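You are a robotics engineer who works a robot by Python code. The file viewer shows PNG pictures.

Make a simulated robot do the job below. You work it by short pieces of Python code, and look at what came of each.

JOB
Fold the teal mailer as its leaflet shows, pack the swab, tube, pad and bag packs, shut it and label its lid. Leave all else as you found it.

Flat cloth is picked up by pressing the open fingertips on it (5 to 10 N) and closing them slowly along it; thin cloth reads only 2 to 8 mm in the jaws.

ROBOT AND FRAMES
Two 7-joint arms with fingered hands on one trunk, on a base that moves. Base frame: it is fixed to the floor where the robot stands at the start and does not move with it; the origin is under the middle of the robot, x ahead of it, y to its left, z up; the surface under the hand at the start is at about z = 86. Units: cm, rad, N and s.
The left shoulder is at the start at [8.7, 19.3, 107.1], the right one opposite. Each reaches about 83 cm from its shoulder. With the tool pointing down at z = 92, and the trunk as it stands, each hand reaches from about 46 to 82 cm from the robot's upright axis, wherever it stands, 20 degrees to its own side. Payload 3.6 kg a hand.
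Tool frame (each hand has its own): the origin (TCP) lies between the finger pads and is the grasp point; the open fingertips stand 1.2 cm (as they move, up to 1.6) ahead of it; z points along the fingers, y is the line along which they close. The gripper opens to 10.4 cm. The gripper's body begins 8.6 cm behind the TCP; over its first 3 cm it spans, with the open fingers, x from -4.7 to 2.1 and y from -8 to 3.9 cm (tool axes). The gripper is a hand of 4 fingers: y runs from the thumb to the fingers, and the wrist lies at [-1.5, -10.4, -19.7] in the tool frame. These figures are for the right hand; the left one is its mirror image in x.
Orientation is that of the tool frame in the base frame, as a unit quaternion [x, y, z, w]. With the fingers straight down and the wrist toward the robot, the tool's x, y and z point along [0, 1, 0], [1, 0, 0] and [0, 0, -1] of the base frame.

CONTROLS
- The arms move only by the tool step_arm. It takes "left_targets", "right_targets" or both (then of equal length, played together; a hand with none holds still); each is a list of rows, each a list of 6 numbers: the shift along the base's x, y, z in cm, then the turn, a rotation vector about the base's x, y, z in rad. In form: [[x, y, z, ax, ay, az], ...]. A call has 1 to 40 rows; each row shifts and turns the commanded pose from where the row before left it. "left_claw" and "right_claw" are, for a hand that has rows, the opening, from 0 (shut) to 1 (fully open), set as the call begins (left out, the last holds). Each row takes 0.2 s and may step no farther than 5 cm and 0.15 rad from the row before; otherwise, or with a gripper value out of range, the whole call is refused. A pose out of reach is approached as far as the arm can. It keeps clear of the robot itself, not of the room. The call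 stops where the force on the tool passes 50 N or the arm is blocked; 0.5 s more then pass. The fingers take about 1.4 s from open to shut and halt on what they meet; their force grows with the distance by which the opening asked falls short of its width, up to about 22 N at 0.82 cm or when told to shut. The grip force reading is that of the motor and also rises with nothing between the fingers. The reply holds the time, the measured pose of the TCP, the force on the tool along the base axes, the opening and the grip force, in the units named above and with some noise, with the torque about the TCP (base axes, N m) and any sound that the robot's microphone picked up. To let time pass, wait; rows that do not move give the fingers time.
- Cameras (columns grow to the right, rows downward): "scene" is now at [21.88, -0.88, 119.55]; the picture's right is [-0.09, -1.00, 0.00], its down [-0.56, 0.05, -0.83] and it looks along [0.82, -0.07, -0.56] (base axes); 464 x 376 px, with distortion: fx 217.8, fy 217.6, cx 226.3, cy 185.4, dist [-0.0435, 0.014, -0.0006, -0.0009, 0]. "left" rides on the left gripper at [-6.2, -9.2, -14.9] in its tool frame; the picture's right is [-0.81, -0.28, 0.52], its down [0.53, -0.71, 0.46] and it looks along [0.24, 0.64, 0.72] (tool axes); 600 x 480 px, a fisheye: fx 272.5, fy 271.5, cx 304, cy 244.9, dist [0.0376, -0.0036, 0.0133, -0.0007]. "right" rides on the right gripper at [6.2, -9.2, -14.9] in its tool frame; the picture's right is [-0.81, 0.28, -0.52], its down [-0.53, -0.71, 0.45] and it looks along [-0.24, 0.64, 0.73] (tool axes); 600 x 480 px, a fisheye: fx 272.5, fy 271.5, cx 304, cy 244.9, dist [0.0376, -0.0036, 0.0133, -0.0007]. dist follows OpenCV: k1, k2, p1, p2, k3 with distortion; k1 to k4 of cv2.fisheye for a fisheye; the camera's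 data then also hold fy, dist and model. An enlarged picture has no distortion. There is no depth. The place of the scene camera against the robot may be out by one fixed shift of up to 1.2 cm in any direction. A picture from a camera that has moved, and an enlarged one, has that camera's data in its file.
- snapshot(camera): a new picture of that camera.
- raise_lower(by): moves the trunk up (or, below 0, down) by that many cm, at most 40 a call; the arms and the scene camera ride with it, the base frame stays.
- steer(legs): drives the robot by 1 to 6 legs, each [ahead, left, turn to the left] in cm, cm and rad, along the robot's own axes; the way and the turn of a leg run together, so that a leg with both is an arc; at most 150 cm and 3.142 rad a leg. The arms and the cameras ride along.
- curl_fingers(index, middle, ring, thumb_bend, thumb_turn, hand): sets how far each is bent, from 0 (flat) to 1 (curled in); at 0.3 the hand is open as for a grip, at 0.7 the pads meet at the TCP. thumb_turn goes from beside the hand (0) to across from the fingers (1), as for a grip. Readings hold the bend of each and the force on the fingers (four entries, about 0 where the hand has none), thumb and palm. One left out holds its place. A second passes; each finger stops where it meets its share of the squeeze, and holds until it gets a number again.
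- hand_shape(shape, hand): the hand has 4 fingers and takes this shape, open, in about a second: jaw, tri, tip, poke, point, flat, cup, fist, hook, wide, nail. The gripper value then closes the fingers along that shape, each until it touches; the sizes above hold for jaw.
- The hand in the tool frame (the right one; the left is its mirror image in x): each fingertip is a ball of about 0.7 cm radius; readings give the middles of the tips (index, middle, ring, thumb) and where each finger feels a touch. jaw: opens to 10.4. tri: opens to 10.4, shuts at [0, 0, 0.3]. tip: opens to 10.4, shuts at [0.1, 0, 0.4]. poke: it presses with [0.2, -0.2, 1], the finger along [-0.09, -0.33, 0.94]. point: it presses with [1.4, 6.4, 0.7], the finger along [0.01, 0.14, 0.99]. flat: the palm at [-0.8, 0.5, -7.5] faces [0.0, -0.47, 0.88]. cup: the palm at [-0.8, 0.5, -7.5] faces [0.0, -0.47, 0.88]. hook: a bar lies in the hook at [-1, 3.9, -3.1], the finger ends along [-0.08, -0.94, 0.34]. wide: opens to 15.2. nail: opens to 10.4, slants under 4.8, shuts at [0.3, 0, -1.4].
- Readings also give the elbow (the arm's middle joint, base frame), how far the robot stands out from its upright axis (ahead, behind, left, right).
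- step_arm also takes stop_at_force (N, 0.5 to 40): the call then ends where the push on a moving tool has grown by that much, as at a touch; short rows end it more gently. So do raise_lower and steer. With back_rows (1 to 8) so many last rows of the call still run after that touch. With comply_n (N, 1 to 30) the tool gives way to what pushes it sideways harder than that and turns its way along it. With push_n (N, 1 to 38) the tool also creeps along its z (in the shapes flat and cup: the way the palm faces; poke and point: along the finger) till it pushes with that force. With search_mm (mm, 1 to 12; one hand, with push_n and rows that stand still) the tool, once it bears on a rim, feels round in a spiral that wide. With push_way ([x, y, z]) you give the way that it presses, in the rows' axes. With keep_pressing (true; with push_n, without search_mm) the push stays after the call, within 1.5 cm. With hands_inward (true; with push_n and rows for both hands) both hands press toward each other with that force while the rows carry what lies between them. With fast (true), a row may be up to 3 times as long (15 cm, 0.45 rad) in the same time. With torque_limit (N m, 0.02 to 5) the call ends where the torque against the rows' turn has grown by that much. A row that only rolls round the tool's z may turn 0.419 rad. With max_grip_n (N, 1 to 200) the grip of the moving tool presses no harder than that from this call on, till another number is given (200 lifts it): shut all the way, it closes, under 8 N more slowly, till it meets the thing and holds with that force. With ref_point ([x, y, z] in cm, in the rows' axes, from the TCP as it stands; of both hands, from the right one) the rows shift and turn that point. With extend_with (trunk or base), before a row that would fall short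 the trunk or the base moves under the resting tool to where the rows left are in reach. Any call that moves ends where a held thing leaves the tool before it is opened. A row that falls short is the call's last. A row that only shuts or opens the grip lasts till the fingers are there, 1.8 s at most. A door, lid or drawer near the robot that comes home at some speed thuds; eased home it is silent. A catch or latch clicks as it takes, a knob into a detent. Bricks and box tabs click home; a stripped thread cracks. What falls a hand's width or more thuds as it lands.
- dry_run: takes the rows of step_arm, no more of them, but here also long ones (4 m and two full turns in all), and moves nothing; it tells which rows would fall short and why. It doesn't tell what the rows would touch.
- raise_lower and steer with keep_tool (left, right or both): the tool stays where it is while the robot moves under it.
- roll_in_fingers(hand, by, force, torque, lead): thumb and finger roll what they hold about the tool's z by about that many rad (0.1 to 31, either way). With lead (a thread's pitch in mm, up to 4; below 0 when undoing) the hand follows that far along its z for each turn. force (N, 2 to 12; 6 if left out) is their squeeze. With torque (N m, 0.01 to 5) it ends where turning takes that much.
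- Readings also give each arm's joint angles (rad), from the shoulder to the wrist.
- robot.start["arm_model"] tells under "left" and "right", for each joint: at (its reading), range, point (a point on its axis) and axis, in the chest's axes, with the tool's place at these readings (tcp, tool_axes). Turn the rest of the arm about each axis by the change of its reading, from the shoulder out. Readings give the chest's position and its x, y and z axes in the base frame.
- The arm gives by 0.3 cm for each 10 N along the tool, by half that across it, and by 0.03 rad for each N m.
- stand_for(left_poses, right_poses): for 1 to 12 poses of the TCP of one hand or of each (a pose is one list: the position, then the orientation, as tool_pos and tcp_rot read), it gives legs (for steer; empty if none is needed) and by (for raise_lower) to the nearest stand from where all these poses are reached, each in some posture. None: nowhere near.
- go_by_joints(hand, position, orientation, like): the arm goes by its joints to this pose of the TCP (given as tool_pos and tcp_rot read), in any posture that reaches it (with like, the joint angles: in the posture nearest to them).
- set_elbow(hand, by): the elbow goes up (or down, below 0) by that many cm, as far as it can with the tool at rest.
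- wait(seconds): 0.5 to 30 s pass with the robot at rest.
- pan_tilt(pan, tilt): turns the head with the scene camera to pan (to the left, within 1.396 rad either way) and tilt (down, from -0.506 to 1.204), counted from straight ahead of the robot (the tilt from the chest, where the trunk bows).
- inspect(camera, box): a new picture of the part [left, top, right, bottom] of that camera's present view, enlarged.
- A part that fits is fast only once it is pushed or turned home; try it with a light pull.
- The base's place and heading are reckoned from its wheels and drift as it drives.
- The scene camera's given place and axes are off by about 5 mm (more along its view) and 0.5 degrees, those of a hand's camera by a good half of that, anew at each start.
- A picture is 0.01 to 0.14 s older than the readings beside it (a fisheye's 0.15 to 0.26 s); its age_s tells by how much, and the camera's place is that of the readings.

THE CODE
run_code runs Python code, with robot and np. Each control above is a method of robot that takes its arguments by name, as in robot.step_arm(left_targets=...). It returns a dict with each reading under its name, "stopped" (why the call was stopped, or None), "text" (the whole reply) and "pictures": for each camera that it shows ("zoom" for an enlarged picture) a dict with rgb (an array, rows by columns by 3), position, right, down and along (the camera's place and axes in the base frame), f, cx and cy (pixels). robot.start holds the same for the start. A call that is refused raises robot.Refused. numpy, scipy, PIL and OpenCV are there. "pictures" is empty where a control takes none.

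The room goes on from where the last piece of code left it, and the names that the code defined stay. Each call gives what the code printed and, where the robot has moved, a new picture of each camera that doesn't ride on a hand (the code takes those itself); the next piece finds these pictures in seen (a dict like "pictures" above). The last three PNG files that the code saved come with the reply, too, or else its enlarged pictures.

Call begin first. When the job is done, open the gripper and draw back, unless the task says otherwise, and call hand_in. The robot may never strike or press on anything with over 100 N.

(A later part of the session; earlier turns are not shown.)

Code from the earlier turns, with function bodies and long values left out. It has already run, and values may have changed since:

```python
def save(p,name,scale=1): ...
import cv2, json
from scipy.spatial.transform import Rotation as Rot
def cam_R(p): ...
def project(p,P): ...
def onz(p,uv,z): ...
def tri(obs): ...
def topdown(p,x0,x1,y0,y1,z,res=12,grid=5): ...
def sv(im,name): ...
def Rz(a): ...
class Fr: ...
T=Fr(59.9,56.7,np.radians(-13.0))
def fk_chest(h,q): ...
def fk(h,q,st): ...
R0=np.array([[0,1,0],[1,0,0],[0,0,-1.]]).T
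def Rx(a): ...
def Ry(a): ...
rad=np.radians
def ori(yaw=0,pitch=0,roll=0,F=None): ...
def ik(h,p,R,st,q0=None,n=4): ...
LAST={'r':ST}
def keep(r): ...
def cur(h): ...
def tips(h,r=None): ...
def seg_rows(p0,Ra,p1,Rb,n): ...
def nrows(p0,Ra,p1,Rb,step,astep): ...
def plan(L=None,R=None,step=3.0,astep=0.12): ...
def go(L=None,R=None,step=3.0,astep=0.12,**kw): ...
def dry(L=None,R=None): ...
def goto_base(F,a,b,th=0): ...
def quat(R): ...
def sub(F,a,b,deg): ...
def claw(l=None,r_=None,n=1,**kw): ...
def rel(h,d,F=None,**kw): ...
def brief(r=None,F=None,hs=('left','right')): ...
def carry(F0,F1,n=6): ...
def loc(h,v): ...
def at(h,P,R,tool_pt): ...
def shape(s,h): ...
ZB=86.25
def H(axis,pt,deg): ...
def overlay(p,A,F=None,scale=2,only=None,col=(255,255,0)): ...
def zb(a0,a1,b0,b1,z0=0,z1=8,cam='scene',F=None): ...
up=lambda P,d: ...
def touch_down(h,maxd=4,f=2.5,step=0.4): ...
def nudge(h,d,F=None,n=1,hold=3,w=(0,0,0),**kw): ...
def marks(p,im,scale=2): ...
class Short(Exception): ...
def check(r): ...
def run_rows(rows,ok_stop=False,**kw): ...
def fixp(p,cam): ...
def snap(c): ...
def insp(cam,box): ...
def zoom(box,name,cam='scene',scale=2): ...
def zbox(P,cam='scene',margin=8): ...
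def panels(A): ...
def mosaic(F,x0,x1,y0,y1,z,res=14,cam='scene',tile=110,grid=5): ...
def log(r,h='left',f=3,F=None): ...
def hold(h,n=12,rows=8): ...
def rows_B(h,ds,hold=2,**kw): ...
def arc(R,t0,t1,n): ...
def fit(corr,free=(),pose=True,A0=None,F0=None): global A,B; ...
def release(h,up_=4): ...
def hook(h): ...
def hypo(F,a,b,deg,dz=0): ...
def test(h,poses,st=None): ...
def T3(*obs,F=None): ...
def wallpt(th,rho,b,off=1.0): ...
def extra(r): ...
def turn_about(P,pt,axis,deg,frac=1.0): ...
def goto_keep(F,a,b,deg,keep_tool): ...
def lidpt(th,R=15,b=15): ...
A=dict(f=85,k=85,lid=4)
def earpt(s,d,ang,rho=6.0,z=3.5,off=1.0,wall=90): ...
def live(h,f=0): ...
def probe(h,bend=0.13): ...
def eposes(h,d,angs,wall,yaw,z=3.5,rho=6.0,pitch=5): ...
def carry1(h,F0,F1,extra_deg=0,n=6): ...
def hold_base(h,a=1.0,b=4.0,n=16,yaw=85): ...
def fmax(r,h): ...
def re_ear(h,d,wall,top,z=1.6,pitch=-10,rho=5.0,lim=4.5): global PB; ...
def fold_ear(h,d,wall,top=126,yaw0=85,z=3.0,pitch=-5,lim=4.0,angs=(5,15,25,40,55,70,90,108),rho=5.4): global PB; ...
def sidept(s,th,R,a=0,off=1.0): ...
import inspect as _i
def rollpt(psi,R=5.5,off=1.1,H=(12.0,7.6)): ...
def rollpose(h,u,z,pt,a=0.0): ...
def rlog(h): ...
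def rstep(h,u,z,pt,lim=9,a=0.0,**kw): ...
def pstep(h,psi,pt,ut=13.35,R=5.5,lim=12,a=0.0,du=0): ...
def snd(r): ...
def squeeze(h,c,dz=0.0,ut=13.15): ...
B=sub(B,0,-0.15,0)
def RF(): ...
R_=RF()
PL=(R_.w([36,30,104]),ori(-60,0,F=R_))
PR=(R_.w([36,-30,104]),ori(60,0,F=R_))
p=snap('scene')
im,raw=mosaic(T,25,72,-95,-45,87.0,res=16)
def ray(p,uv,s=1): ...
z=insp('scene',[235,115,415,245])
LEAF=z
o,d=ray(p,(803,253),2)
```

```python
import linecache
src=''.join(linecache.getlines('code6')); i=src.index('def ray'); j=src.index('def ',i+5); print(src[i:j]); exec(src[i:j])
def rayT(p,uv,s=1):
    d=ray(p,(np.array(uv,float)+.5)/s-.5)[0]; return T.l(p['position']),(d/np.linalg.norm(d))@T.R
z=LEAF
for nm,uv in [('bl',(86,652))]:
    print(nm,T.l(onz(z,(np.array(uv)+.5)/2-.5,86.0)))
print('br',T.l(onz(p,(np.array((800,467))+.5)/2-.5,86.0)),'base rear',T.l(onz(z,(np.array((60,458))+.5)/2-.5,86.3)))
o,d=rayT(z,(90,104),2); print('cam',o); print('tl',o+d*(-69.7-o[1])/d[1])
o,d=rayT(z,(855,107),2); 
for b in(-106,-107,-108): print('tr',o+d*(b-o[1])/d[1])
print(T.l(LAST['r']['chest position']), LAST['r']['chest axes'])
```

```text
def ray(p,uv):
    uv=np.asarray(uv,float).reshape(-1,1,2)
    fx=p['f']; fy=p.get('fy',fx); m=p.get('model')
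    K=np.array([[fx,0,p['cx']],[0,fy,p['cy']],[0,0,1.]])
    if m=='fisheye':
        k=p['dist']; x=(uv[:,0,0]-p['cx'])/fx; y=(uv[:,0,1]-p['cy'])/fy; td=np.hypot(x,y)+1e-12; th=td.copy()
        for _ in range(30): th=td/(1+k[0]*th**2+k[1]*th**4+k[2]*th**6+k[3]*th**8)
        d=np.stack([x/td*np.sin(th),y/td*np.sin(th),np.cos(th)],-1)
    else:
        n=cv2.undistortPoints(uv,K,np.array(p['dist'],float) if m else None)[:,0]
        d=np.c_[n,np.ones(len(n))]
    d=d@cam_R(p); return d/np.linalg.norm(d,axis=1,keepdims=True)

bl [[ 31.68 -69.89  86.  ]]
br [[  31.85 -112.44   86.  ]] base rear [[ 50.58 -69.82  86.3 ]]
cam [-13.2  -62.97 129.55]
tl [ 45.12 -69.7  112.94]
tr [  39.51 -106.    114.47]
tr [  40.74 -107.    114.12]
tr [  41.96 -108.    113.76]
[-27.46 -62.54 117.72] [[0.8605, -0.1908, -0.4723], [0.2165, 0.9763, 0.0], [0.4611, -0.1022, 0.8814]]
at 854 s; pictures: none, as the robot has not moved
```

```python
def seg_pts(p,q,n): return [p+(q-p)*t for t in np.linspace(0,1,n)]
def spheres(h,P,st,q=None,w=4.5):
    p,Rm=P; m=np.array([1 if h=='right' else -1,1,1]); S=[]
    for nm,c,r_ in [('ring',[-2.8,w/2+0.8,0],0.8),('ringk',[-3.3,w/2+2.6,-2.5],1.0),('idx',[0.6,w/2+0.7,0.4],0.8),('idxk',[1,w/2+2.6,-2.5],1.0),('th',[0,-w/2-0.7,0.3],0.8),('thb',[0,-5,-7],2.0),
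                    ('palm',[-2.7,1.5,-8.5],2.2),('palm',[0.2,1.5,-8.5],2.2),('palm',[-2.2,-3,-12],2.8),('cuff',[-1.5,-6.8,-15],4.0),('wrist',[-1.5,-10.4,-19.7],5.5),('cam',[6.2,-9.2,-14.9],2.8)]:
        S.append((nm,p+Rm@(np.array(c)*m),r_))
    if q is not None:
        C=np.array(st['chest axes']).T; c=np.array(st['chest position']); pts=fk_chest(h,q)[2]@C.T+c
        el=pts[3]; wr=S[-2][1]
        for t,r_ in [(0.25,5.5),(0.45,6.5),(0.65,6.5),(0.85,6),(1,6)]: S.append(('fore%.2f'%t,wr+(el-wr)*t,r_))
    return S
def quad_pts(c,n=25):
    c=np.array(c,float); u,v=np.meshgrid(np.linspace(0,1,n),np.linspace(0,1,n)); u=u.reshape(-1,1); v=v.reshape(-1,1)
    return (1-u)*((1-v)*c[0]+v*c[1])+u*((1-v)*c[3]+v*c[2])
LEAFP=T.w(quad_pts([(31.7,-69.8,86),(47,-69.8,112.5),(47,-112.4,112.5),(31.7,-112.4,86)],50))
def box_pts(F=None,names=None):
    F=F or B; out=[]
    for n,(M,pts) in panels(A).items():
        if n.startswith('slot') or (names and n not in names): continue
        c=pts.mean(0)
        for i in range(len(pts)):
            for t in np.linspace(0,1,14):
                e=pts[i]*(1-t)+pts[(i+1)%len(pts)]*t
                out+=[e,(e+c)/2,0.25*c+0.75*e]
    return F.w(np.array(out)+[0,0,ZB])
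def clear(S,obs):
    d=[(np.linalg.norm(obs-c,axis=1).min()-r_,nm) for nm,c,r_ in S]; m=min(d); return '%.1f %s'%m
SW0=np.array([54.6,-64.65]); SWD=np.array([np.sin(rad(24)),-np.cos(rad(24))])
Bh=Fr(*T.w([16.3,-25,0])[:2],B.th)
for ra,rb in[(-22,-42),(-18,-42),(-18,-36)]:
  st=hypo(T,ra,rb,0); print('stand',ra,rb)
  for yaw,roll in [(24,-40),(15,-35),(10,-30),(0,-25),(0,-35)]:
    g=SW0+SWD*2.5; Rm=T.R@Rz(rad(yaw))@Rx(rad(roll))@R0
    P=(T.w([*g,87.0]),Rm); q,e,mg=ik('right',*P,st); S=spheres('right',P,st,q)
    print(yaw,roll,'e %.3f mg %.2f'%(e,mg),q,'leaf',clear(S,LEAFP),'box',clear(S,box_pts()),'moved',clear(S,box_pts(Bh)),'elbow',T.l(S[-1][1]))
```

```text
stand -22 -42
24 -40 e 0.000 mg 0.72 [ 1.8   0.35 -1.49  0.75  0.6  -0.78  0.17] leaf 3.7 wrist box 3.3 fore0.45 moved 15.1 fore0.45 elbow [ 14.39 -69.29 109.02]
15 -35 e 0.000 mg 0.53 [ 1.82  0.25 -1.49  0.56  0.69 -0.82  0.21] leaf 4.4 wrist box 1.5 fore0.65 moved 13.7 fore0.45 elbow [ 15.22 -66.17 109.7 ]
10 -30 e 0.001 mg 0.36 [ 1.85  0.18 -1.48  0.4   0.8  -0.81  0.19] leaf 4.1 wrist box 0.6 fore0.65 moved 12.8 fore0.65 elbow [ 15.62 -63.91 110.29]
0 -25 e 0.055 mg 0.33 [ 1.86  0.16 -1.53  0.37  0.84 -0.88  0.36] leaf 4.5 wrist box 0.3 fore0.65 moved 12.4 fore0.65 elbow [ 15.72 -63.26 110.58]
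0 -35 e 0.079 mg 0.02 [ 1.84 -0.04 -1.53  0.05  0.71 -0.82  0.29] leaf 7.7 wrist box -3.8 fore0.65 moved 7.2 fore0.65 elbow [ 15.36 -57.05 110.12]
stand -18 -42
24 -40 e 0.000 mg 0.92 [ 1.77  0.52 -1.5   1.11  0.5  -0.93  0.32] leaf 3.0 fore0.25 box 5.7 fore0.45 moved 17.5 fore0.45 elbow [ 16.49 -74.3  108.77]
15 -35 e 0.000 mg 0.86 [ 1.8   0.46 -1.51  1.01  0.58 -1.    0.41] leaf 3.2 fore0.25 box 5.4 fore0.45 moved 16.7 fore0.45 elbow [ 17.42 -72.53 109.37]
10 -30 e 0.000 mg 0.84 [ 1.82  0.44 -1.5   0.95  0.66 -1.01  0.45] leaf 2.9 fore0.25 box 5.7 fore0.65 moved 16.9 fore0.45 elbow [ 17.77 -71.89 109.84]
0 -25 e 0.000 mg 0.78 [ 1.84  0.38 -1.51  0.83  0.71 -1.06  0.56] leaf 3.0 fore0.25 box 4.8 fore0.65 moved 16.4 fore0.45 elbow [ 18.47 -70.1  110.3 ]
0 -35 e 0.000 mg 0.70 [ 1.83  0.3  -1.53  0.78  0.57 -1.13  0.57] leaf 5.4 fore0.25 box 2.4 fore0.65 moved 13.9 fore0.45 elbow [ 18.92 -67.71 109.66]
stand -18 -36
24 -40 e 0.000 mg 1.02 [ 1.76  0.62 -1.48  1.09  0.55 -0.83  0.23] leaf 3.7 wrist box 4.1 fore0.45 moved 16.0 fore0.45 elbow [ 15.05 -71.13 109.02]
15 -35 e 0.000 mg 0.96 [ 1.79  0.56 -1.49  1.    0.62 -0.91  0.32] leaf 4.0 fore0.25 box 3.7 fore0.65 moved 15.2 fore0.45 elbow [ 16.14 -69.45 109.53]
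10 -30 e 0.000 mg 0.89 [ 1.81  0.54 -1.49  0.93  0.71 -0.92  0.35] leaf 3.6 fore0.25 box 3.6 fore0.65 moved 15.4 fore0.45 elbow [ 16.61 -68.73 109.97]
0 -25 e 0.000 mg 0.78 [ 1.83  0.47 -1.49  0.82  0.76 -0.98  0.47] leaf 3.8 fore0.25 box 2.8 fore0.65 moved 14.9 fore0.65 elbow [ 17.5  -66.95 110.39]
0 -35 e 0.000 mg 0.76 [ 1.82  0.41 -1.51  0.8   0.58 -1.06  0.5 ] leaf 6.0 fore0.25 box 0.6 fore0.65 moved 12.6 fore0.65 elbow [ 18.01 -65.13 109.71]
at 854 s; pictures: none, as the robot has not moved
```

```python
goto_base(T,-33,-42,0)
keep(robot.pan_tilt(pan=0.1,tilt=0.75))
claw(l=0.4)
PG=(B.w([1.2,11.95,ZB+4.3]),ori(-90,0,F=B))
test('left',[up(PG,8),PG,(PG[0]+T.R@[0,12,0],PG[1])])
p=snap('scene'); sv(overlay(p,A),'s.png')
```

```text
base at [-33.23 -43.08] 0.5668158456611369 None
left [ 1.2  11.95 98.55] ok 0.51 [ 1.78  0.81 -1.08  1.48  1.91 -1.5  -1.03]
left [ 1.2  11.95 90.55] ok 0.62 [ 1.63  0.8  -1.11  1.46  1.84 -1.38 -1.13]
left [ 0.07 23.9  90.55] ok 0.48 [ 1.63  0.94 -1.08  1.26  1.93 -1.53 -1.43]
at 859 s; pictures: scene, s.png
```

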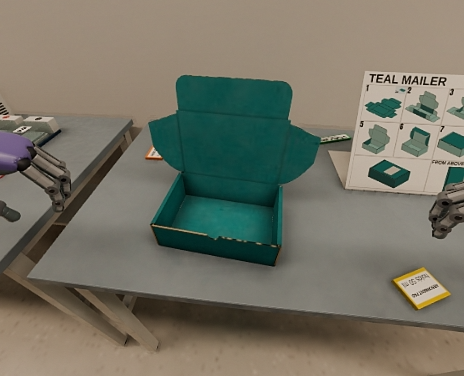

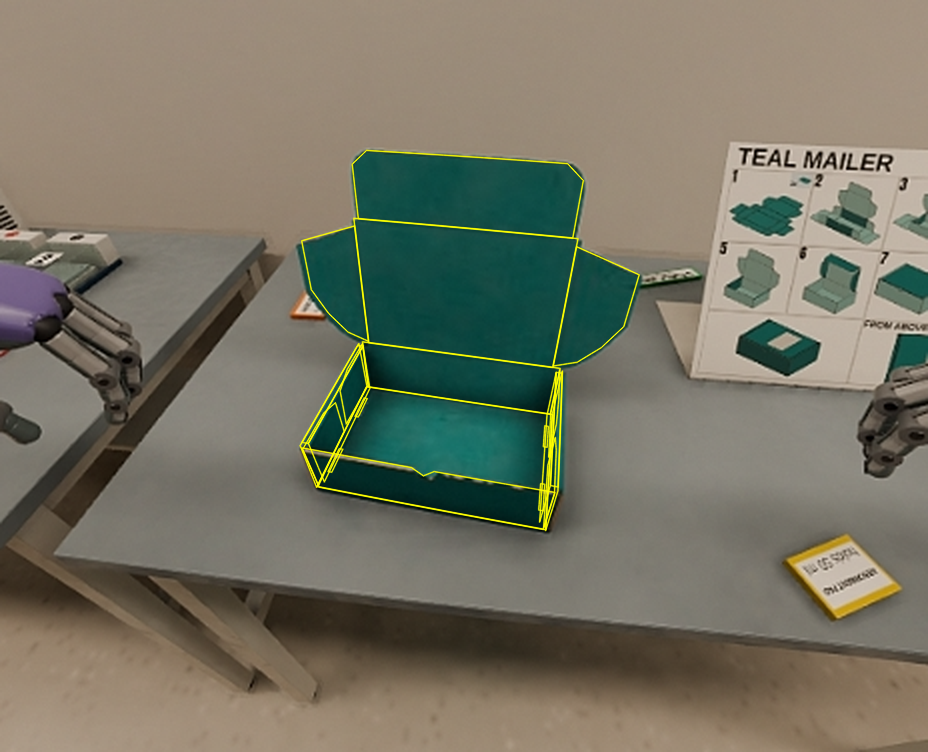

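```python
PG=(B.w([1.0,11.9,ZB+5.3]),ori(-90,0,F=B))
go(L=[(B.w([-6,16,104]),ori(-80,0,F=B)),up(PG,7),PG])
r=claw(l=0.0,n=6,max_grip_n=8); print(r['left_width'],r['left_finger forces'],r['left_wrist_force'])
p0,R0_=cur('left')
r=go(L=[(p0+T.R@[0,12,0.05],R0_)],step=0.8); print(r['left_wrist_force'])
r=claw(l=0.4,n=3)
p1,R1_=cur('left'); go(L=[(p1+[0,0,8],R1_),(T.w([4,2,104]),ori(-70,0,F=T))])
B=Fr(*(B.o+T.R@[0,12,0])[:2],B.th)
p=snap('scene'); sv(overlay(p,A),'s.png')
```

```text
0.74 [4.2, 1.1, 1.6, 0.0, 6.6, 0.0] [0.7, -0.6, -1.2]
[1.2, -0.1, 0.5]
at 873 s; pictures: scene, s.png
```

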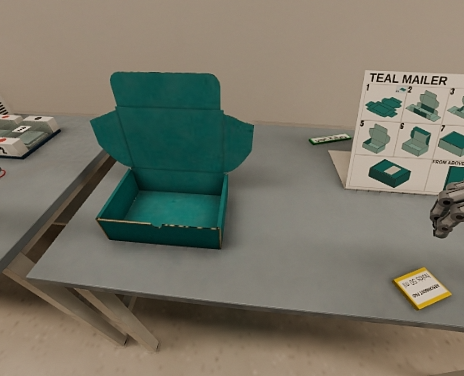

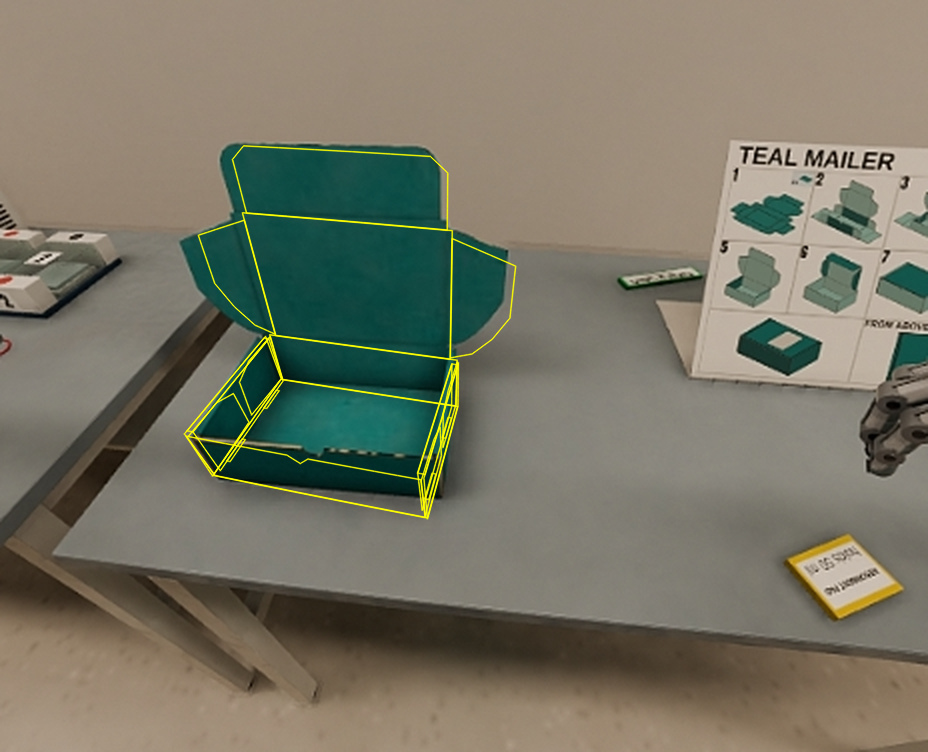

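```python
from scipy.optimize import minimize
def teal(rgb):
    f=cv2.GaussianBlur(rgb,(3,3),0).astype(float); return (f[...,1]>1.45*f[...,0]+3)&(f[...,2]>1.25*f[...,0]+2)&(f[...,2]>0.65*f[...,1])
def render(p,F,Ax,sc=2):
    Hh,Ww=p['rgb'].shape[:2]; m=np.zeros((Hh*sc,Ww*sc),np.uint8)
    for n,(M,pts) in panels(Ax).items():
        if n.startswith('slot') or n[:2] in('fe','ke'): continue
        q=np.concatenate([np.linspace(pts[i],pts[(i+1)%len(pts)],5)[:-1] for i in range(len(pts))])
        uv=(project(p,F.w(q+[0,0,ZB]))+.5)*sc-.5; cv2.fillPoly(m,[np.round(uv*16).astype(np.int32)],255,cv2.LINE_8,4)
    return cv2.resize(m,(Ww,Hh),interpolation=cv2.INTER_AREA)/255.
def autofit(free=('k',),x0=None,ps=None,show=True,z1=31,pose=True):
    global A,B
    ps=ps or [zb(-13,15,-23,23,0,z1)]; ms=[teal(p['rgb']).astype(float) for p in ps]; F0=B; A0=dict(A)
    def un(x): return (sub(F0,x[0],x[1],x[2]*3) if pose else F0),{**A0,**{k:A0[k]+v*5 for k,v in zip(free,x[3:])}}
    def cost(x):
        F,Ax=un(x); return sum(np.abs(render(p,F,Ax)-m).sum() for p,m in zip(ps,ms))
    x=np.zeros(3+len(free)); 
    if x0 is not None: x[:3]=np.array(x0)/[1,1,3]
    for sc in(1,0.3):
        s=minimize(cost,x,method='Nelder-Mead',options=dict(initial_simplex=np.r_[[x],x+sc*np.eye(len(x))],xatol=0.02,fatol=2,maxfev=400)); x=s.x
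    B,A=un(x); print('shift',x[:3]*[1,1,3],{k:round(A[k],1) for k in free},'miss %.3f'%(s.fun/sum(m.sum() for m in ms)),'B in T',T.l(B.o)[:2],np.degrees(B.th-T.th).round(1))
    if show: sv(overlay(ps[0],A),'fit.png')
    return ps
ps=autofit(x0=[1.5,-0.5,8])
z=zbox(T.w([[50,-60,86],[66,-84,86],[66,-60,88],[50,-84,88]])); save(z,'z.png',2); SWZ=z
```

```text
shift [ 1.15 -0.04  6.64] {'k': np.float64(85.6)} miss 0.032 B in T [ 17.46 -25.78] 1.2
at 873 s; pictures: fit.png, z.png
```

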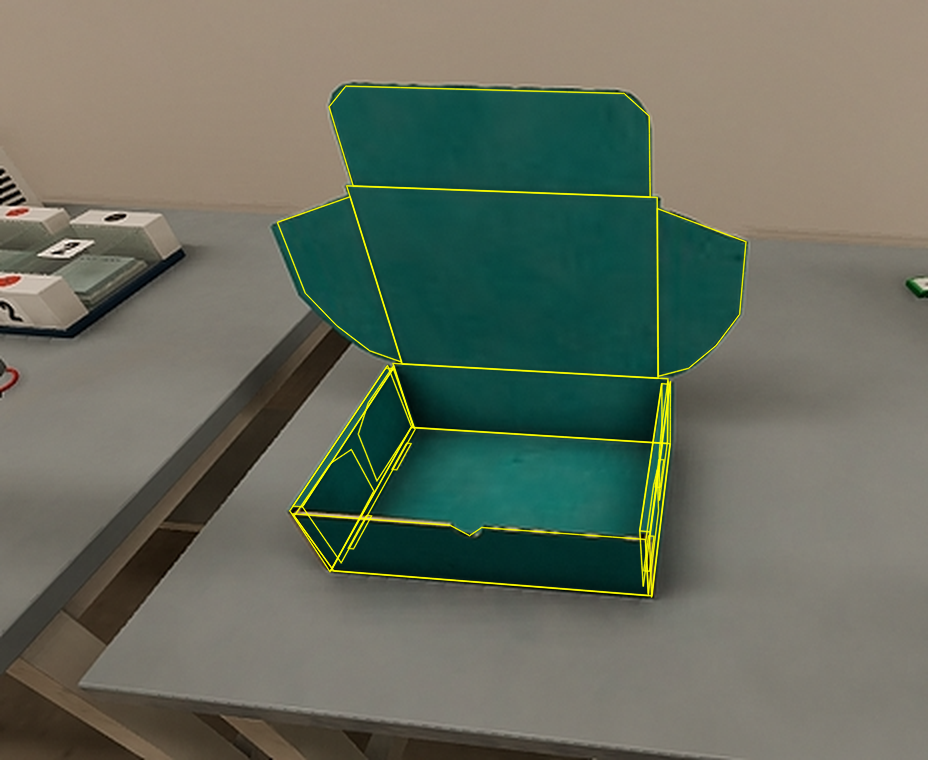

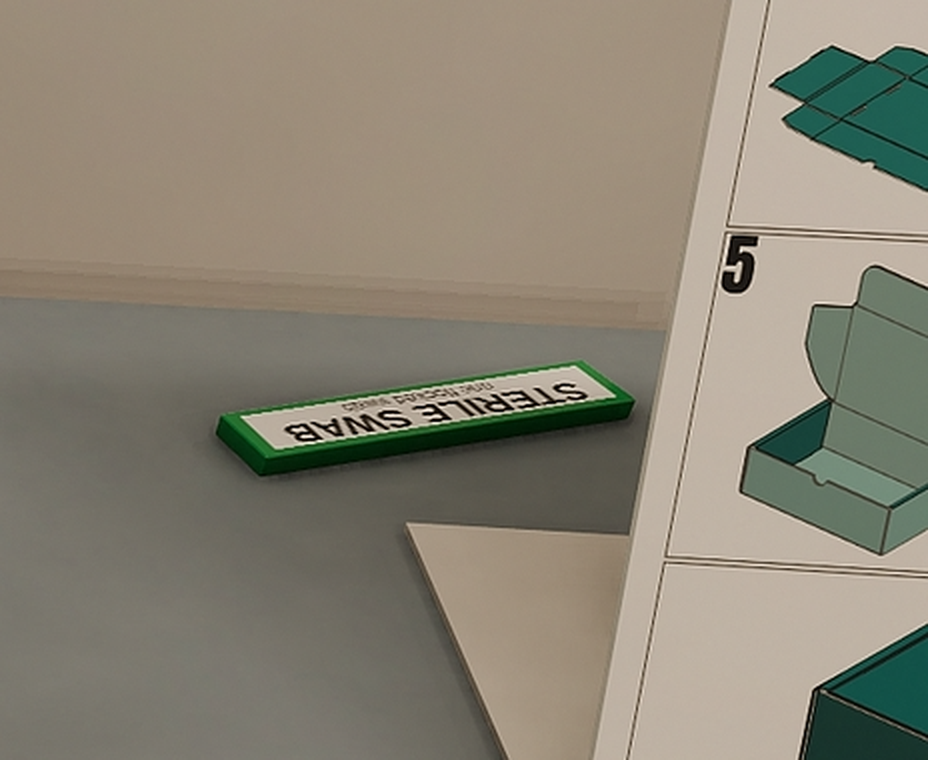

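```python
def onT(p,uvs,z,s=2,F=None): return (F or T).l(onz(p,(np.array(uvs,float)+.5)/s-.5,z))
print(onT(SWZ,[(262,476),(632,416)],86.0))
for zt in(86.8,87.0,87.2): print(zt,onT(SWZ,[(222,416),(262,458),(633,397),(583,361)],zt)[:,:2].ravel())
R_=RF(); go(L=[(R_.w([34,34,104]),ori(-60,0,F=R_))],R=[(R_.w([37,-28,104]),ori(55,0,F=R_))])
for ra,rb in[(-18,-36),(-18,-30),(-16,-30)]:
  st=hypo(T,ra,rb,0); print('stand',ra,rb)
  for yaw,roll in [(22,-40),(22,-35),(15,-35)]:
    g=SW0+SWD*3.0; Rm=T.R@Rz(rad(yaw))@Rx(rad(roll))@R0
    P=(T.w([*g,87.0]),Rm); q,e,mg=ik('right',*P,st); S=spheres('right',P,st,q)
    print(yaw,roll,'e %.3f mg %.2f'%(e,mg),q,'leaf',clear(S,LEAFP),'box',clear(S,box_pts()),'elbow',T.l(S[-1][1]))
pl=snap('left'); save(pl,'l.png',1.5)
```

```text
[[ 53.76 -65.59  86.  ]
 [ 59.67 -80.57  86.  ]]
86.8 [ 56.56 -64.41  53.69 -65.36  59.69 -80.31  62.33 -79.22]
87.0 [ 56.21 -64.3   53.35 -65.25  59.33 -80.12  61.95 -79.04]
87.2 [ 55.86 -64.19  53.02 -65.14  58.96 -79.93  61.58 -78.86]
stand -18 -36
22 -40 e 0.000 mg 1.02 [ 1.77  0.62 -1.47  1.07  0.56 -0.85  0.23] leaf 3.6 fore0.25 box 15.5 fore0.45 elbow [ 15.22 -70.58 108.72]
22 -35 e 0.000 mg 1.00 [ 1.79  0.62 -1.47  1.03  0.69 -0.81  0.16] leaf 2.4 wrist box 16.3 fore0.45 elbow [ 15.26 -70.75 109.2 ]
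15 -35 e 0.000 mg 0.95 [ 1.8   0.57 -1.48  0.99  0.64 -0.9   0.29] leaf 3.6 fore0.25 box 15.0 fore0.45 elbow [ 16.08 -69.32 109.22]
stand -18 -30
22 -40 e 0.000 mg 0.96 [ 1.77  0.69 -1.46  0.99  0.65 -0.73  0.1 ] leaf 3.7 wrist box 13.6 fore0.45 elbow [ 14.08 -66.46 108.98]
22 -35 e 0.000 mg 0.91 [ 1.79  0.68 -1.45  0.94  0.81 -0.71 -0.  ] leaf 2.4 wrist box 14.3 fore0.45 elbow [ 14.26 -66.39 109.44]
15 -35 e 0.000 mg 0.87 [ 1.8   0.64 -1.46  0.91  0.72 -0.79  0.15] leaf 4.0 wrist box 13.0 fore0.45 elbow [ 15.08 -65.14 109.43]
stand -16 -30
22 -40 e 0.000 mg 1.10 [ 1.75  0.77 -1.46  1.14  0.6  -0.78  0.17] leaf 3.7 wrist box 14.5 fore0.45 elbow [ 14.58 -68.44 109.05]
22 -35 e 0.000 mg 1.06 [ 1.77  0.77 -1.45  1.1   0.75 -0.75  0.09] leaf 2.4 wrist box 15.3 fore0.45 elbow [ 14.68 -68.48 109.5 ]
15 -35 e 0.000 mg 1.04 [ 1.78  0.72 -1.46  1.07  0.67 -0.84  0.23] leaf 4.0 wrist box 14.1 fore0.45 elbow [ 15.56 -67.36 109.46]
at 874 s; pictures: scene, l.png
```

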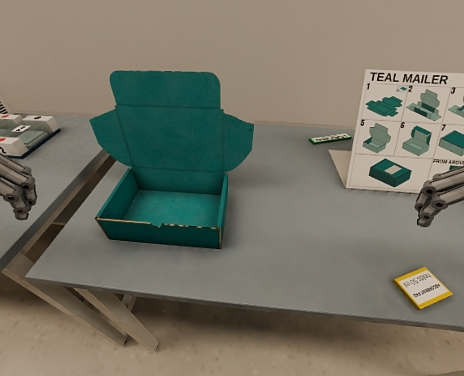

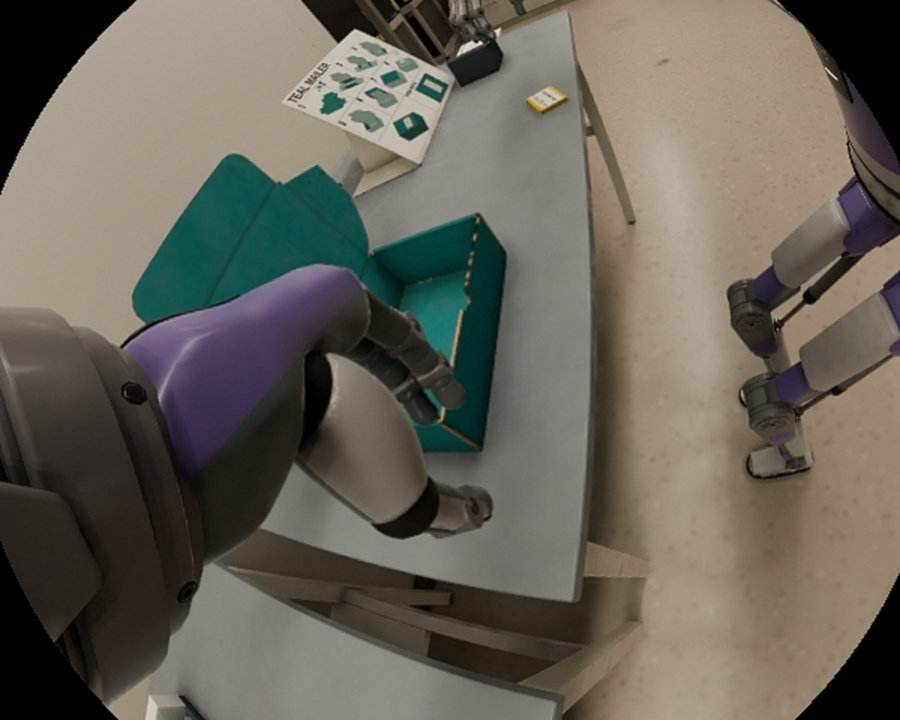

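```python
SW0=np.array([55.1,-64.9]); SWD=np.array([np.sin(rad(21.5)),-np.cos(rad(21.5))])
R_=RF(); go(L=[(R_.w([33,38,106]),ori(-60,0,F=R_))])
goto_base(T,-19,-32,0)
keep(robot.pan_tilt(pan=-0.4,tilt=0.65))
shape('tip','right'); claw(r_=0.5,n=3)
print(LAST['r']['right_fingertips'])
RS=T.R@Rz(rad(13))@Rx(rad(-38))@R0
def chk(h='right'):
    r=LAST['r']; S=spheres(h,cur(h),r,np.array(r[h+'_joint angles'])); print('leaf',clear(S,LEAFP),'box',clear(S,box_pts()),'elbow',T.l(r[h+'_elbow']),'tcp',T.l(cur(h)[0]),'q',r[h+'_joint angles'])
test('right',[(T.w([28,-60,100]),RS),(T.w([42,-60,94]),RS),(T.w([54,-62,92]),RS)])
go(R=[(T.w([30,-60,100]),T.R@Rz(rad(25))@Rx(rad(-25))@R0),(T.w([42,-60,94]),RS)]); chk()
p=snap('scene'); save(p,'s.png',2); pr=snap('right'); save(pr,'r.png',1.5)
```

```text
base at [-18.78 -31.36] 0.39492850712188976 None
[[-0.07, 3.37, 0.42], [-0.89, -0.32, -4.65], [-2.54, -0.7, -5.52], [0.0, -3.41, 0.29]]
right [  9.81 -34.44 100.  ] ok 0.10 [ 2.02  1.16 -1.53  2.41  0.68 -1.69  0.74]
right [ 23.8  -34.74  94.  ] ok 0.60 [ 1.84  0.89 -1.47  1.82  0.53 -1.41  0.57]
right [ 35.76 -36.99  92.  ] ok 0.90 [ 1.8   0.6  -1.35  1.14  0.53 -1.11  0.29]
leaf 8.4 th box 3.3 cam elbow [ 10.45 -73.08 114.65] tcp [ 42.19 -60.14  94.02] q [2.005, 0.888, -1.684, 1.817, 0.59, -1.349, 0.661]
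at 884 s; pictures: scene, s.png, r.png
```

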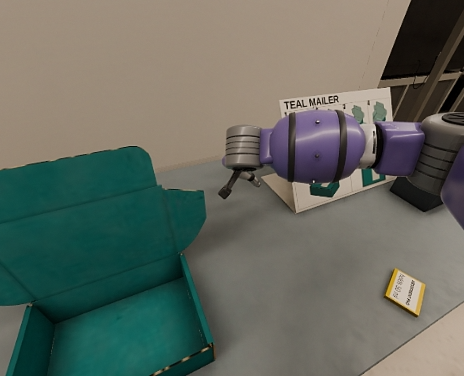

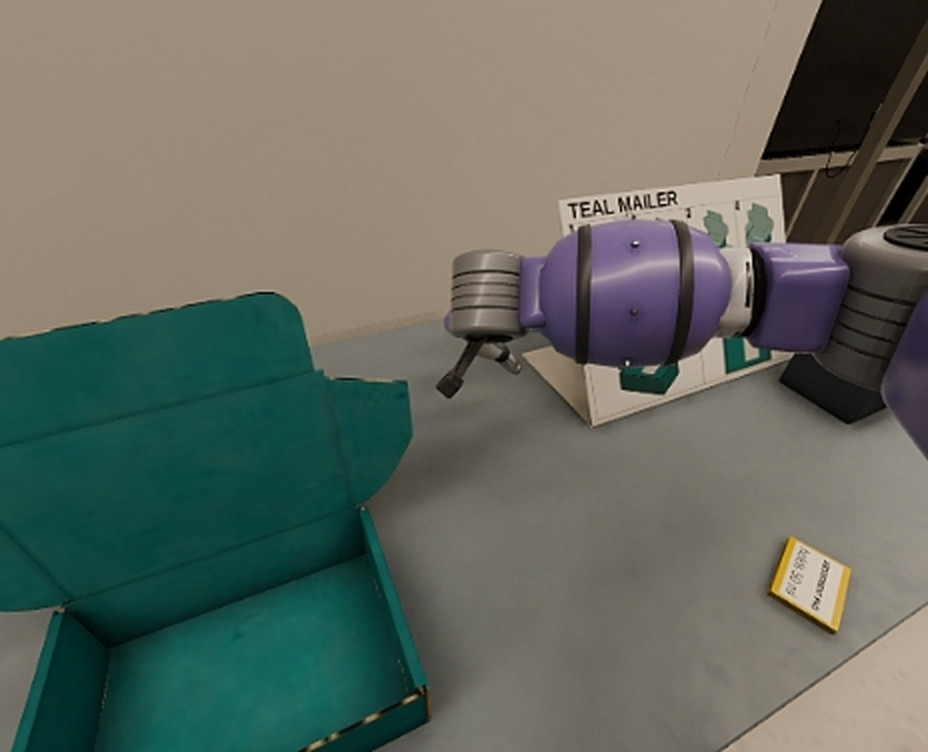

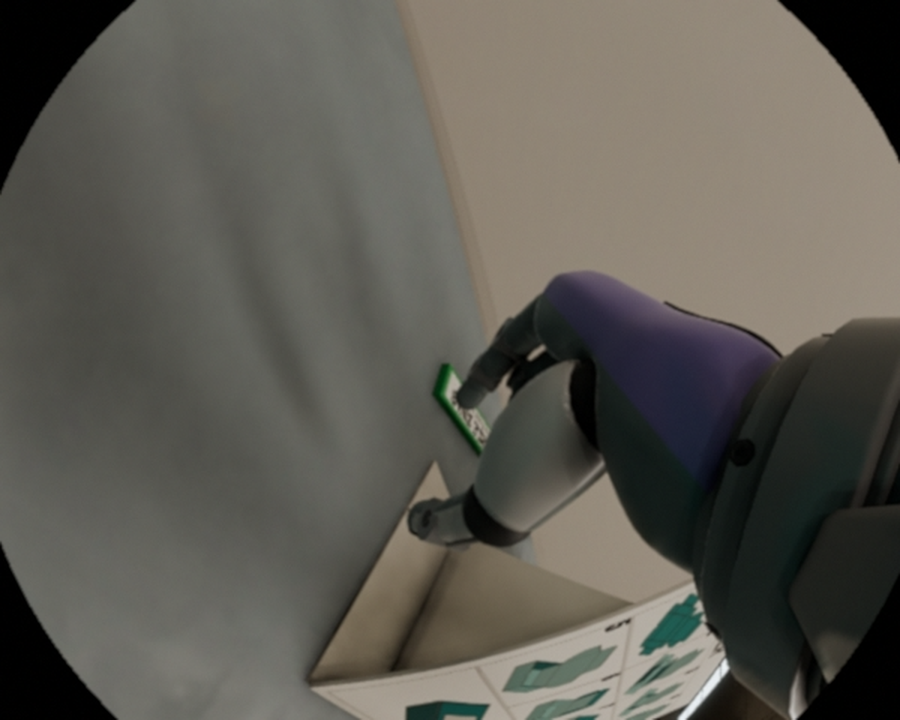

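```python
go(R=[(T.w([53,-61,92]),RS)],step=2); chk()
pr=snap('right'); z=zbox(T.w([[52,-62,86],[60,-74,86],[60,-62,88],[52,-74,88]]),'right'); 
def mark(p,pts,name,s=1.5):
    im=cv2.resize(p['rgb'],None,fx=s,fy=s,interpolation=cv2.INTER_CUBIC)
    uv=(project(p,pts)+.5)*s-.5
    for u in uv.reshape(-1,2): cv2.circle(im,tuple(int(round(x)) for x in u),3,(255,0,0),1)
    sv(im,name)
SWC=np.array([[56.56,-64.41,86.8],[53.69,-65.36,86.8],[59.69,-80.31,86.8],[62.33,-79.22,86.8],[53.69,-65.36,86],[56.56,-64.41,86],[50.58,-69.82,86.3]])
mark(z,T.w(SWC),'z.png'); mark(pr,T.w(SWC),'r.png'); Z1=z
```

```text
leaf 11.2 cuff box 9.5 fore0.25 elbow [ 15.23 -66.51 113.71] tcp [ 52.75 -60.89  92.04] q [1.967, 0.628, -1.665, 1.23, 0.663, -1.08, 0.469]
at 886 s; pictures: scene, z.png, r.png
```

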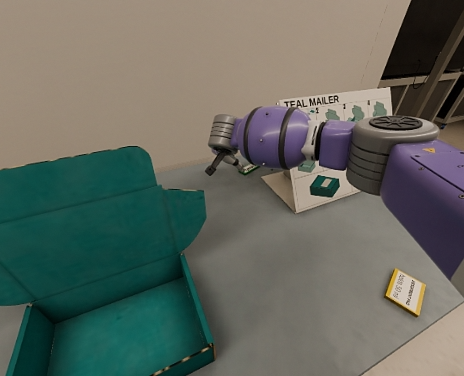

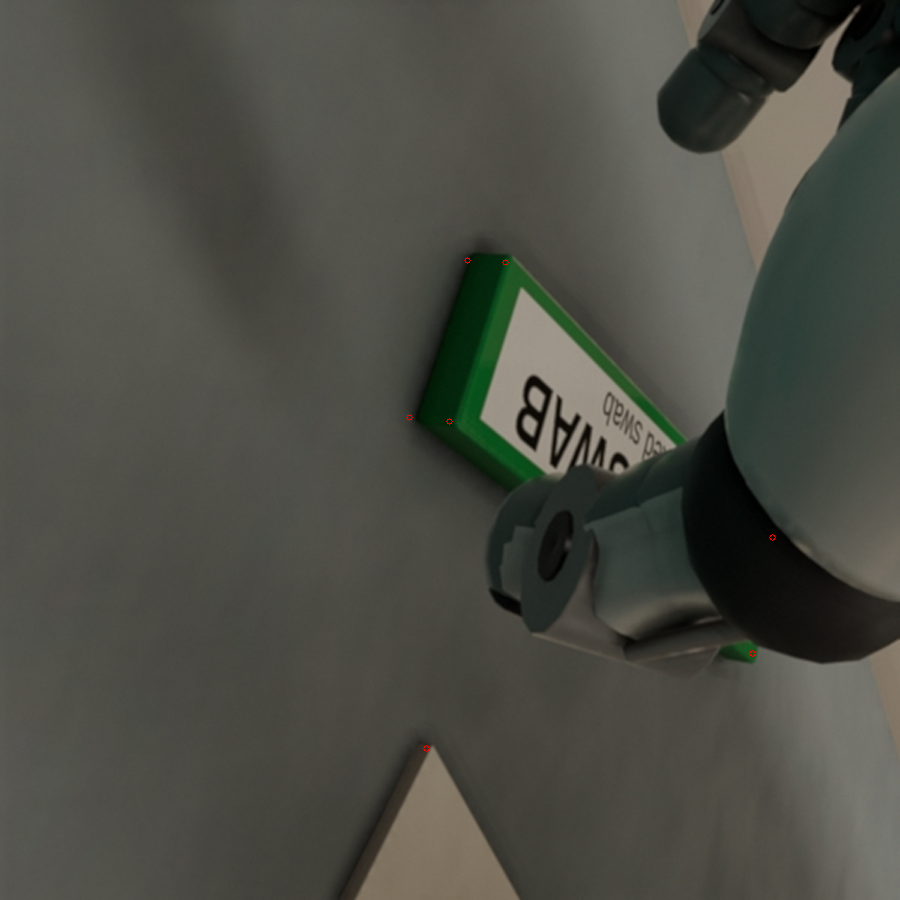

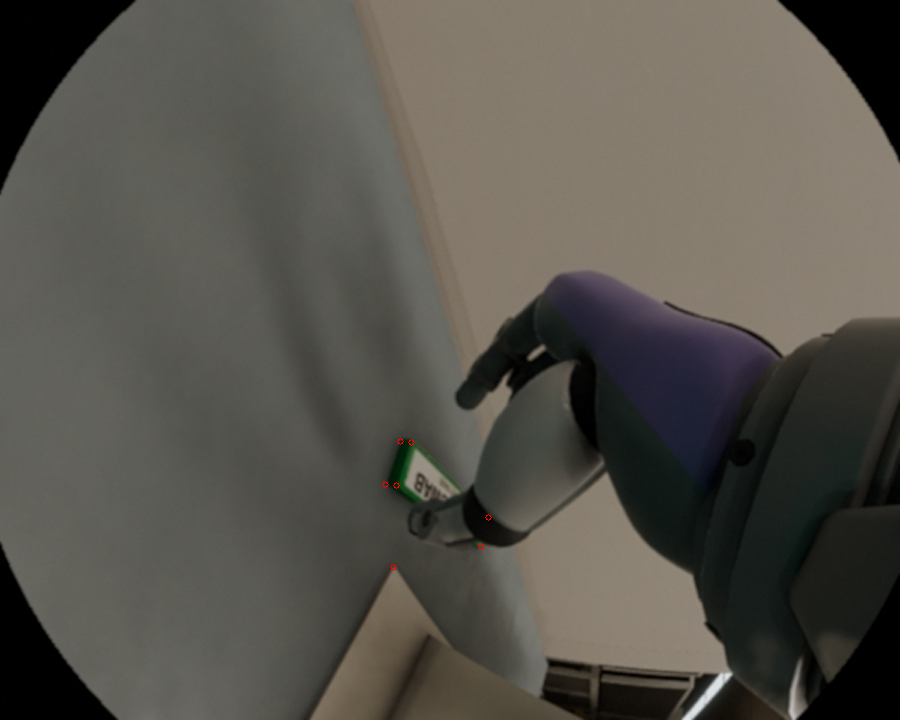

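```python
g=np.array([55.2,-65.1])+SWD*2.8
P=at('right',T.w([*g,88.6]),RS,[0,0,0.36]); go(R=[(P[0]+T.R@[0,2,1],RS)],step=1.5); chk()
go(R=[P],step=1); chk()
r=touch_down('right',maxd=2.5,f=2.0,step=0.25); chk(); print(T.l(tips('right')),r['right_finger forces'],r.get('right_touch'))
z=zbox(T.w([[52,-62,86],[60,-74,86],[60,-62,88],[52,-74,88]]),'right'); save(z,'z.png',1.5)
```

```text
leaf 7.1 fore0.25 box 11.5 fore0.45 elbow [ 16.19 -64.65 111.91] tcp [ 56.25 -65.4   89.83] q [1.911, 0.562, -1.644, 0.929, 0.709, -0.876, 0.312]
leaf 5.0 wrist box 12.6 fore0.45 elbow [ 15.96 -64.92 111.25] tcp [ 56.26 -67.51  88.88] q [1.892, 0.569, -1.63, 0.866, 0.738, -0.826, 0.265]
leaf 5.1 wrist box 12.3 fore0.45 elbow [ 16.1  -64.49 110.46] tcp [ 56.21 -67.55  87.14] q [1.859, 0.552, -1.625, 0.829, 0.717, -0.794, 0.278]
[[ 59.56 -67.1   86.85]
 [ 55.41 -65.54  91.37]
 [ 55.22 -66.38  93.06]
 [ 52.92 -68.48  86.91]] [0.1, 0.1, 0.0, 0.1, 0.2, 0.0] None
at 891 s; pictures: scene, z.png
```

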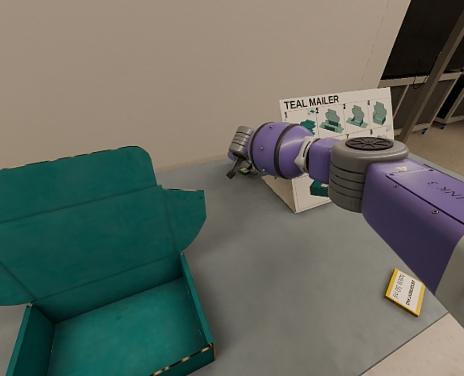

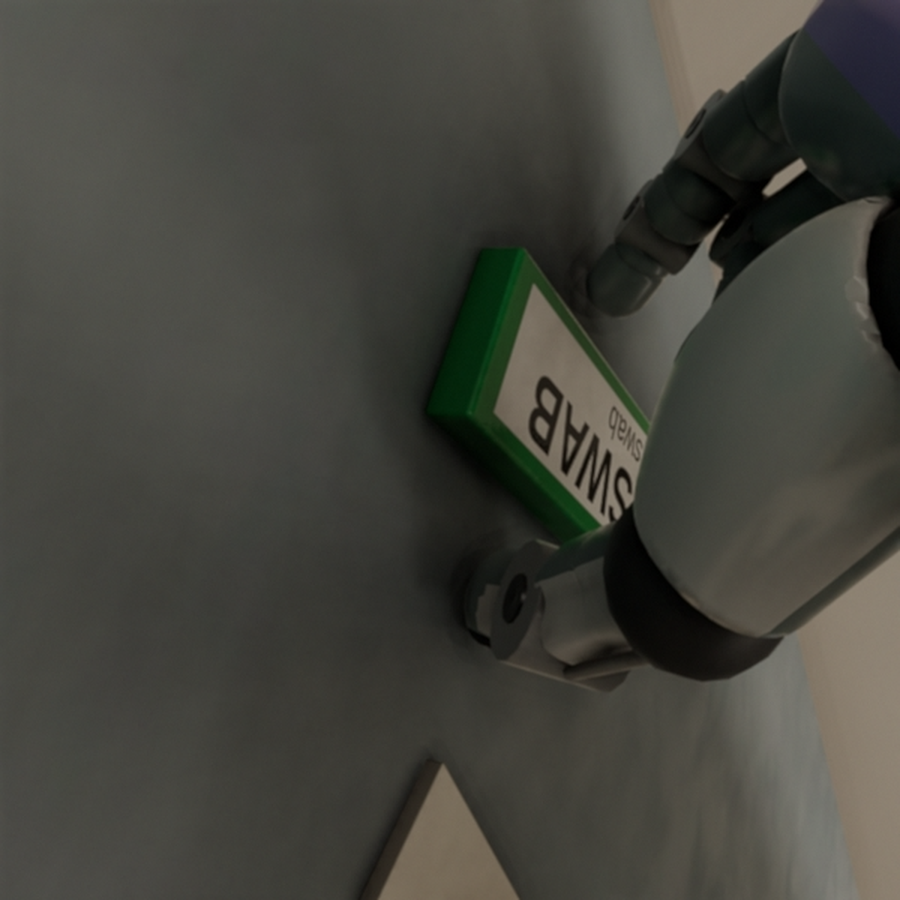

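```python
r=claw(r_=0.0,n=8,max_grip_n=6); print(r['right_width'],r['right_finger forces'],r['right_wrist_force'],r.get('right_touch')); print(T.l(tips('right')))
z=zbox(T.w([[52,-62,86],[60,-74,86],[60,-62,88],[52,-74,88]]),'right'); save(z,'z.png',1.5)
```

```text
2.57 [3.6, 0.1, 0.0, 0.1, 3.9, 0.1] [0.4, 0.5, 1.1] [[-0.08, 1.58, 0.52], None, None, [0.11, -1.76, 0.39]]
[[ 58.23 -67.38  86.83]
 [ 55.2  -65.07  91.96]
 [ 55.1  -65.98  93.61]
 [ 53.96 -68.27  86.92]]
at 893 s; pictures: scene, z.png
```

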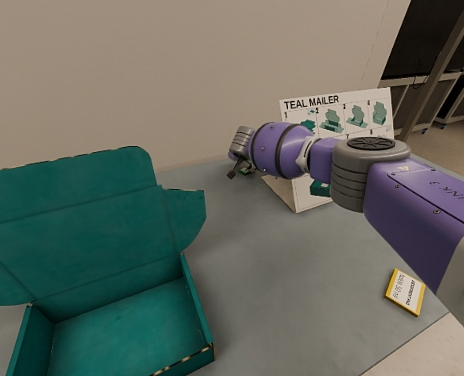

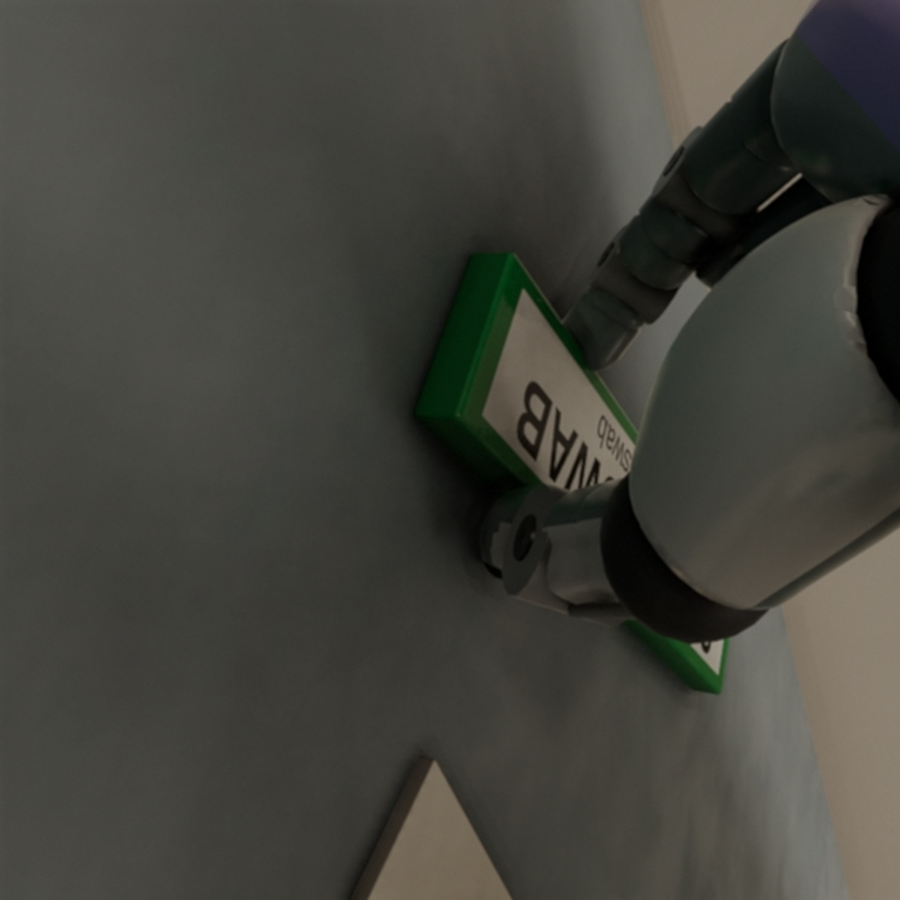

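```python
def RSf(yaw,roll): return T.R@Rz(rad(yaw))@Rx(rad(roll))@R0
def pathchk(h,poses,st=None,n=3,obs=None):
    st=st or LAST['r']; q=np.array(st[h+'_joint angles']); prev=cur(h) if st is LAST['r'] else poses[0]; BP=box_pts()
    for P in poses:
        for t in np.linspace(0,1,n+1)[1:]:
            Rm=Rot.from_rotvec(Rot.from_matrix(P[1]@prev[1].T).as_rotvec()*t).as_matrix()@prev[1]; pp=prev[0]+(P[0]-prev[0])*t
            q,e,mg=ik(h,pp,Rm,st,q0=q); S=spheres(h,(pp,Rm),st,q)
            print(T.l(pp).round(1),'e %.2f mg %.2f'%(e,mg),'leaf',clear(S,LEAFP),'| box',clear(S,BP),'' if obs is None else '| obs '+clear(S,obs))
        prev=P
PATH=[at('right',T.w([a,b,z]),RSf(y,ro),[0,0,0.36]) for a,b,z,y,ro in [(55,-64,87.2,15,-34),(52,-57,87.3,18,-18),(47,-54,87.3,25,-8),(38,-54,87.3,30,-5),(30,-55,87.3,30,-5)]]
pathchk('right',PATH,n=2)
```

```text
[ 55.5 -65.7  87.3] e 0.00 mg 0.89 leaf 6.0 fore0.25 | box 11.9 fore0.45 
[ 54.9 -63.8  87.5] e 0.00 mg 0.96 leaf 7.0 fore0.25 | box 11.2 fore0.45 
[ 53.5 -60.3  87.6] e 0.00 mg 1.00 leaf 7.9 fore0.25 | box 11.1 fore0.45 
[ 52.  -56.9  87.6] e 0.00 mg 0.98 leaf 8.7 fore0.25 | box 10.8 fore0.45 
[ 49.5 -55.4  87.6] e 0.00 mg 0.97 leaf 8.6 wrist | box 9.8 cam 
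[ 47.  -54.   87.7] e 0.00 mg 0.98 leaf 8.5 wrist | box 8.1 cam 
[ 42.5 -54.   87.7] e 0.00 mg 0.91 leaf 9.6 cuff | box 6.0 cam 
[ 38.  -54.   87.7] e 0.00 mg 0.73 leaf 10.6 cuff | box 6.1 cam 
[ 34.  -54.5  87.7] e 0.00 mg 0.56 leaf 11.7 palm | box 7.6 cam 
[ 30.  -55.   87.7] e 0.00 mg 0.41 leaf 12.5 palm | box 9.4 palm
at 893 s; pictures: none, as the robot has not moved
```

```python
r=go(R=PATH[:2],step=0.8,astep=0.04); chk(); print(r['right_width'],r['right_finger forces'],r['right_wrist_force'])
p=snap('scene'); z=zbox(T.w([[45,-50,86],[66,-80,86],[66,-50,95],[45,-80,88]])); save(z,'z.png',2); pr=snap('right'); save(pr,'r.png',1.5)
```

```text
leaf 8.8 fore0.25 box 11.4 fore0.25 elbow [ 14.89 -67.22 111.5 ] tcp [ 52.01 -57.02  87.64] q [1.861, 0.654, -1.525, 1.168, 0.946, -0.885, 0.318]
2.54 [2.2, 0.0, 0.0, 0.0, 2.2, 0.1] [0.5, 0.7, -0.1]
at 897 s; pictures: scene, z.png, r.png
```

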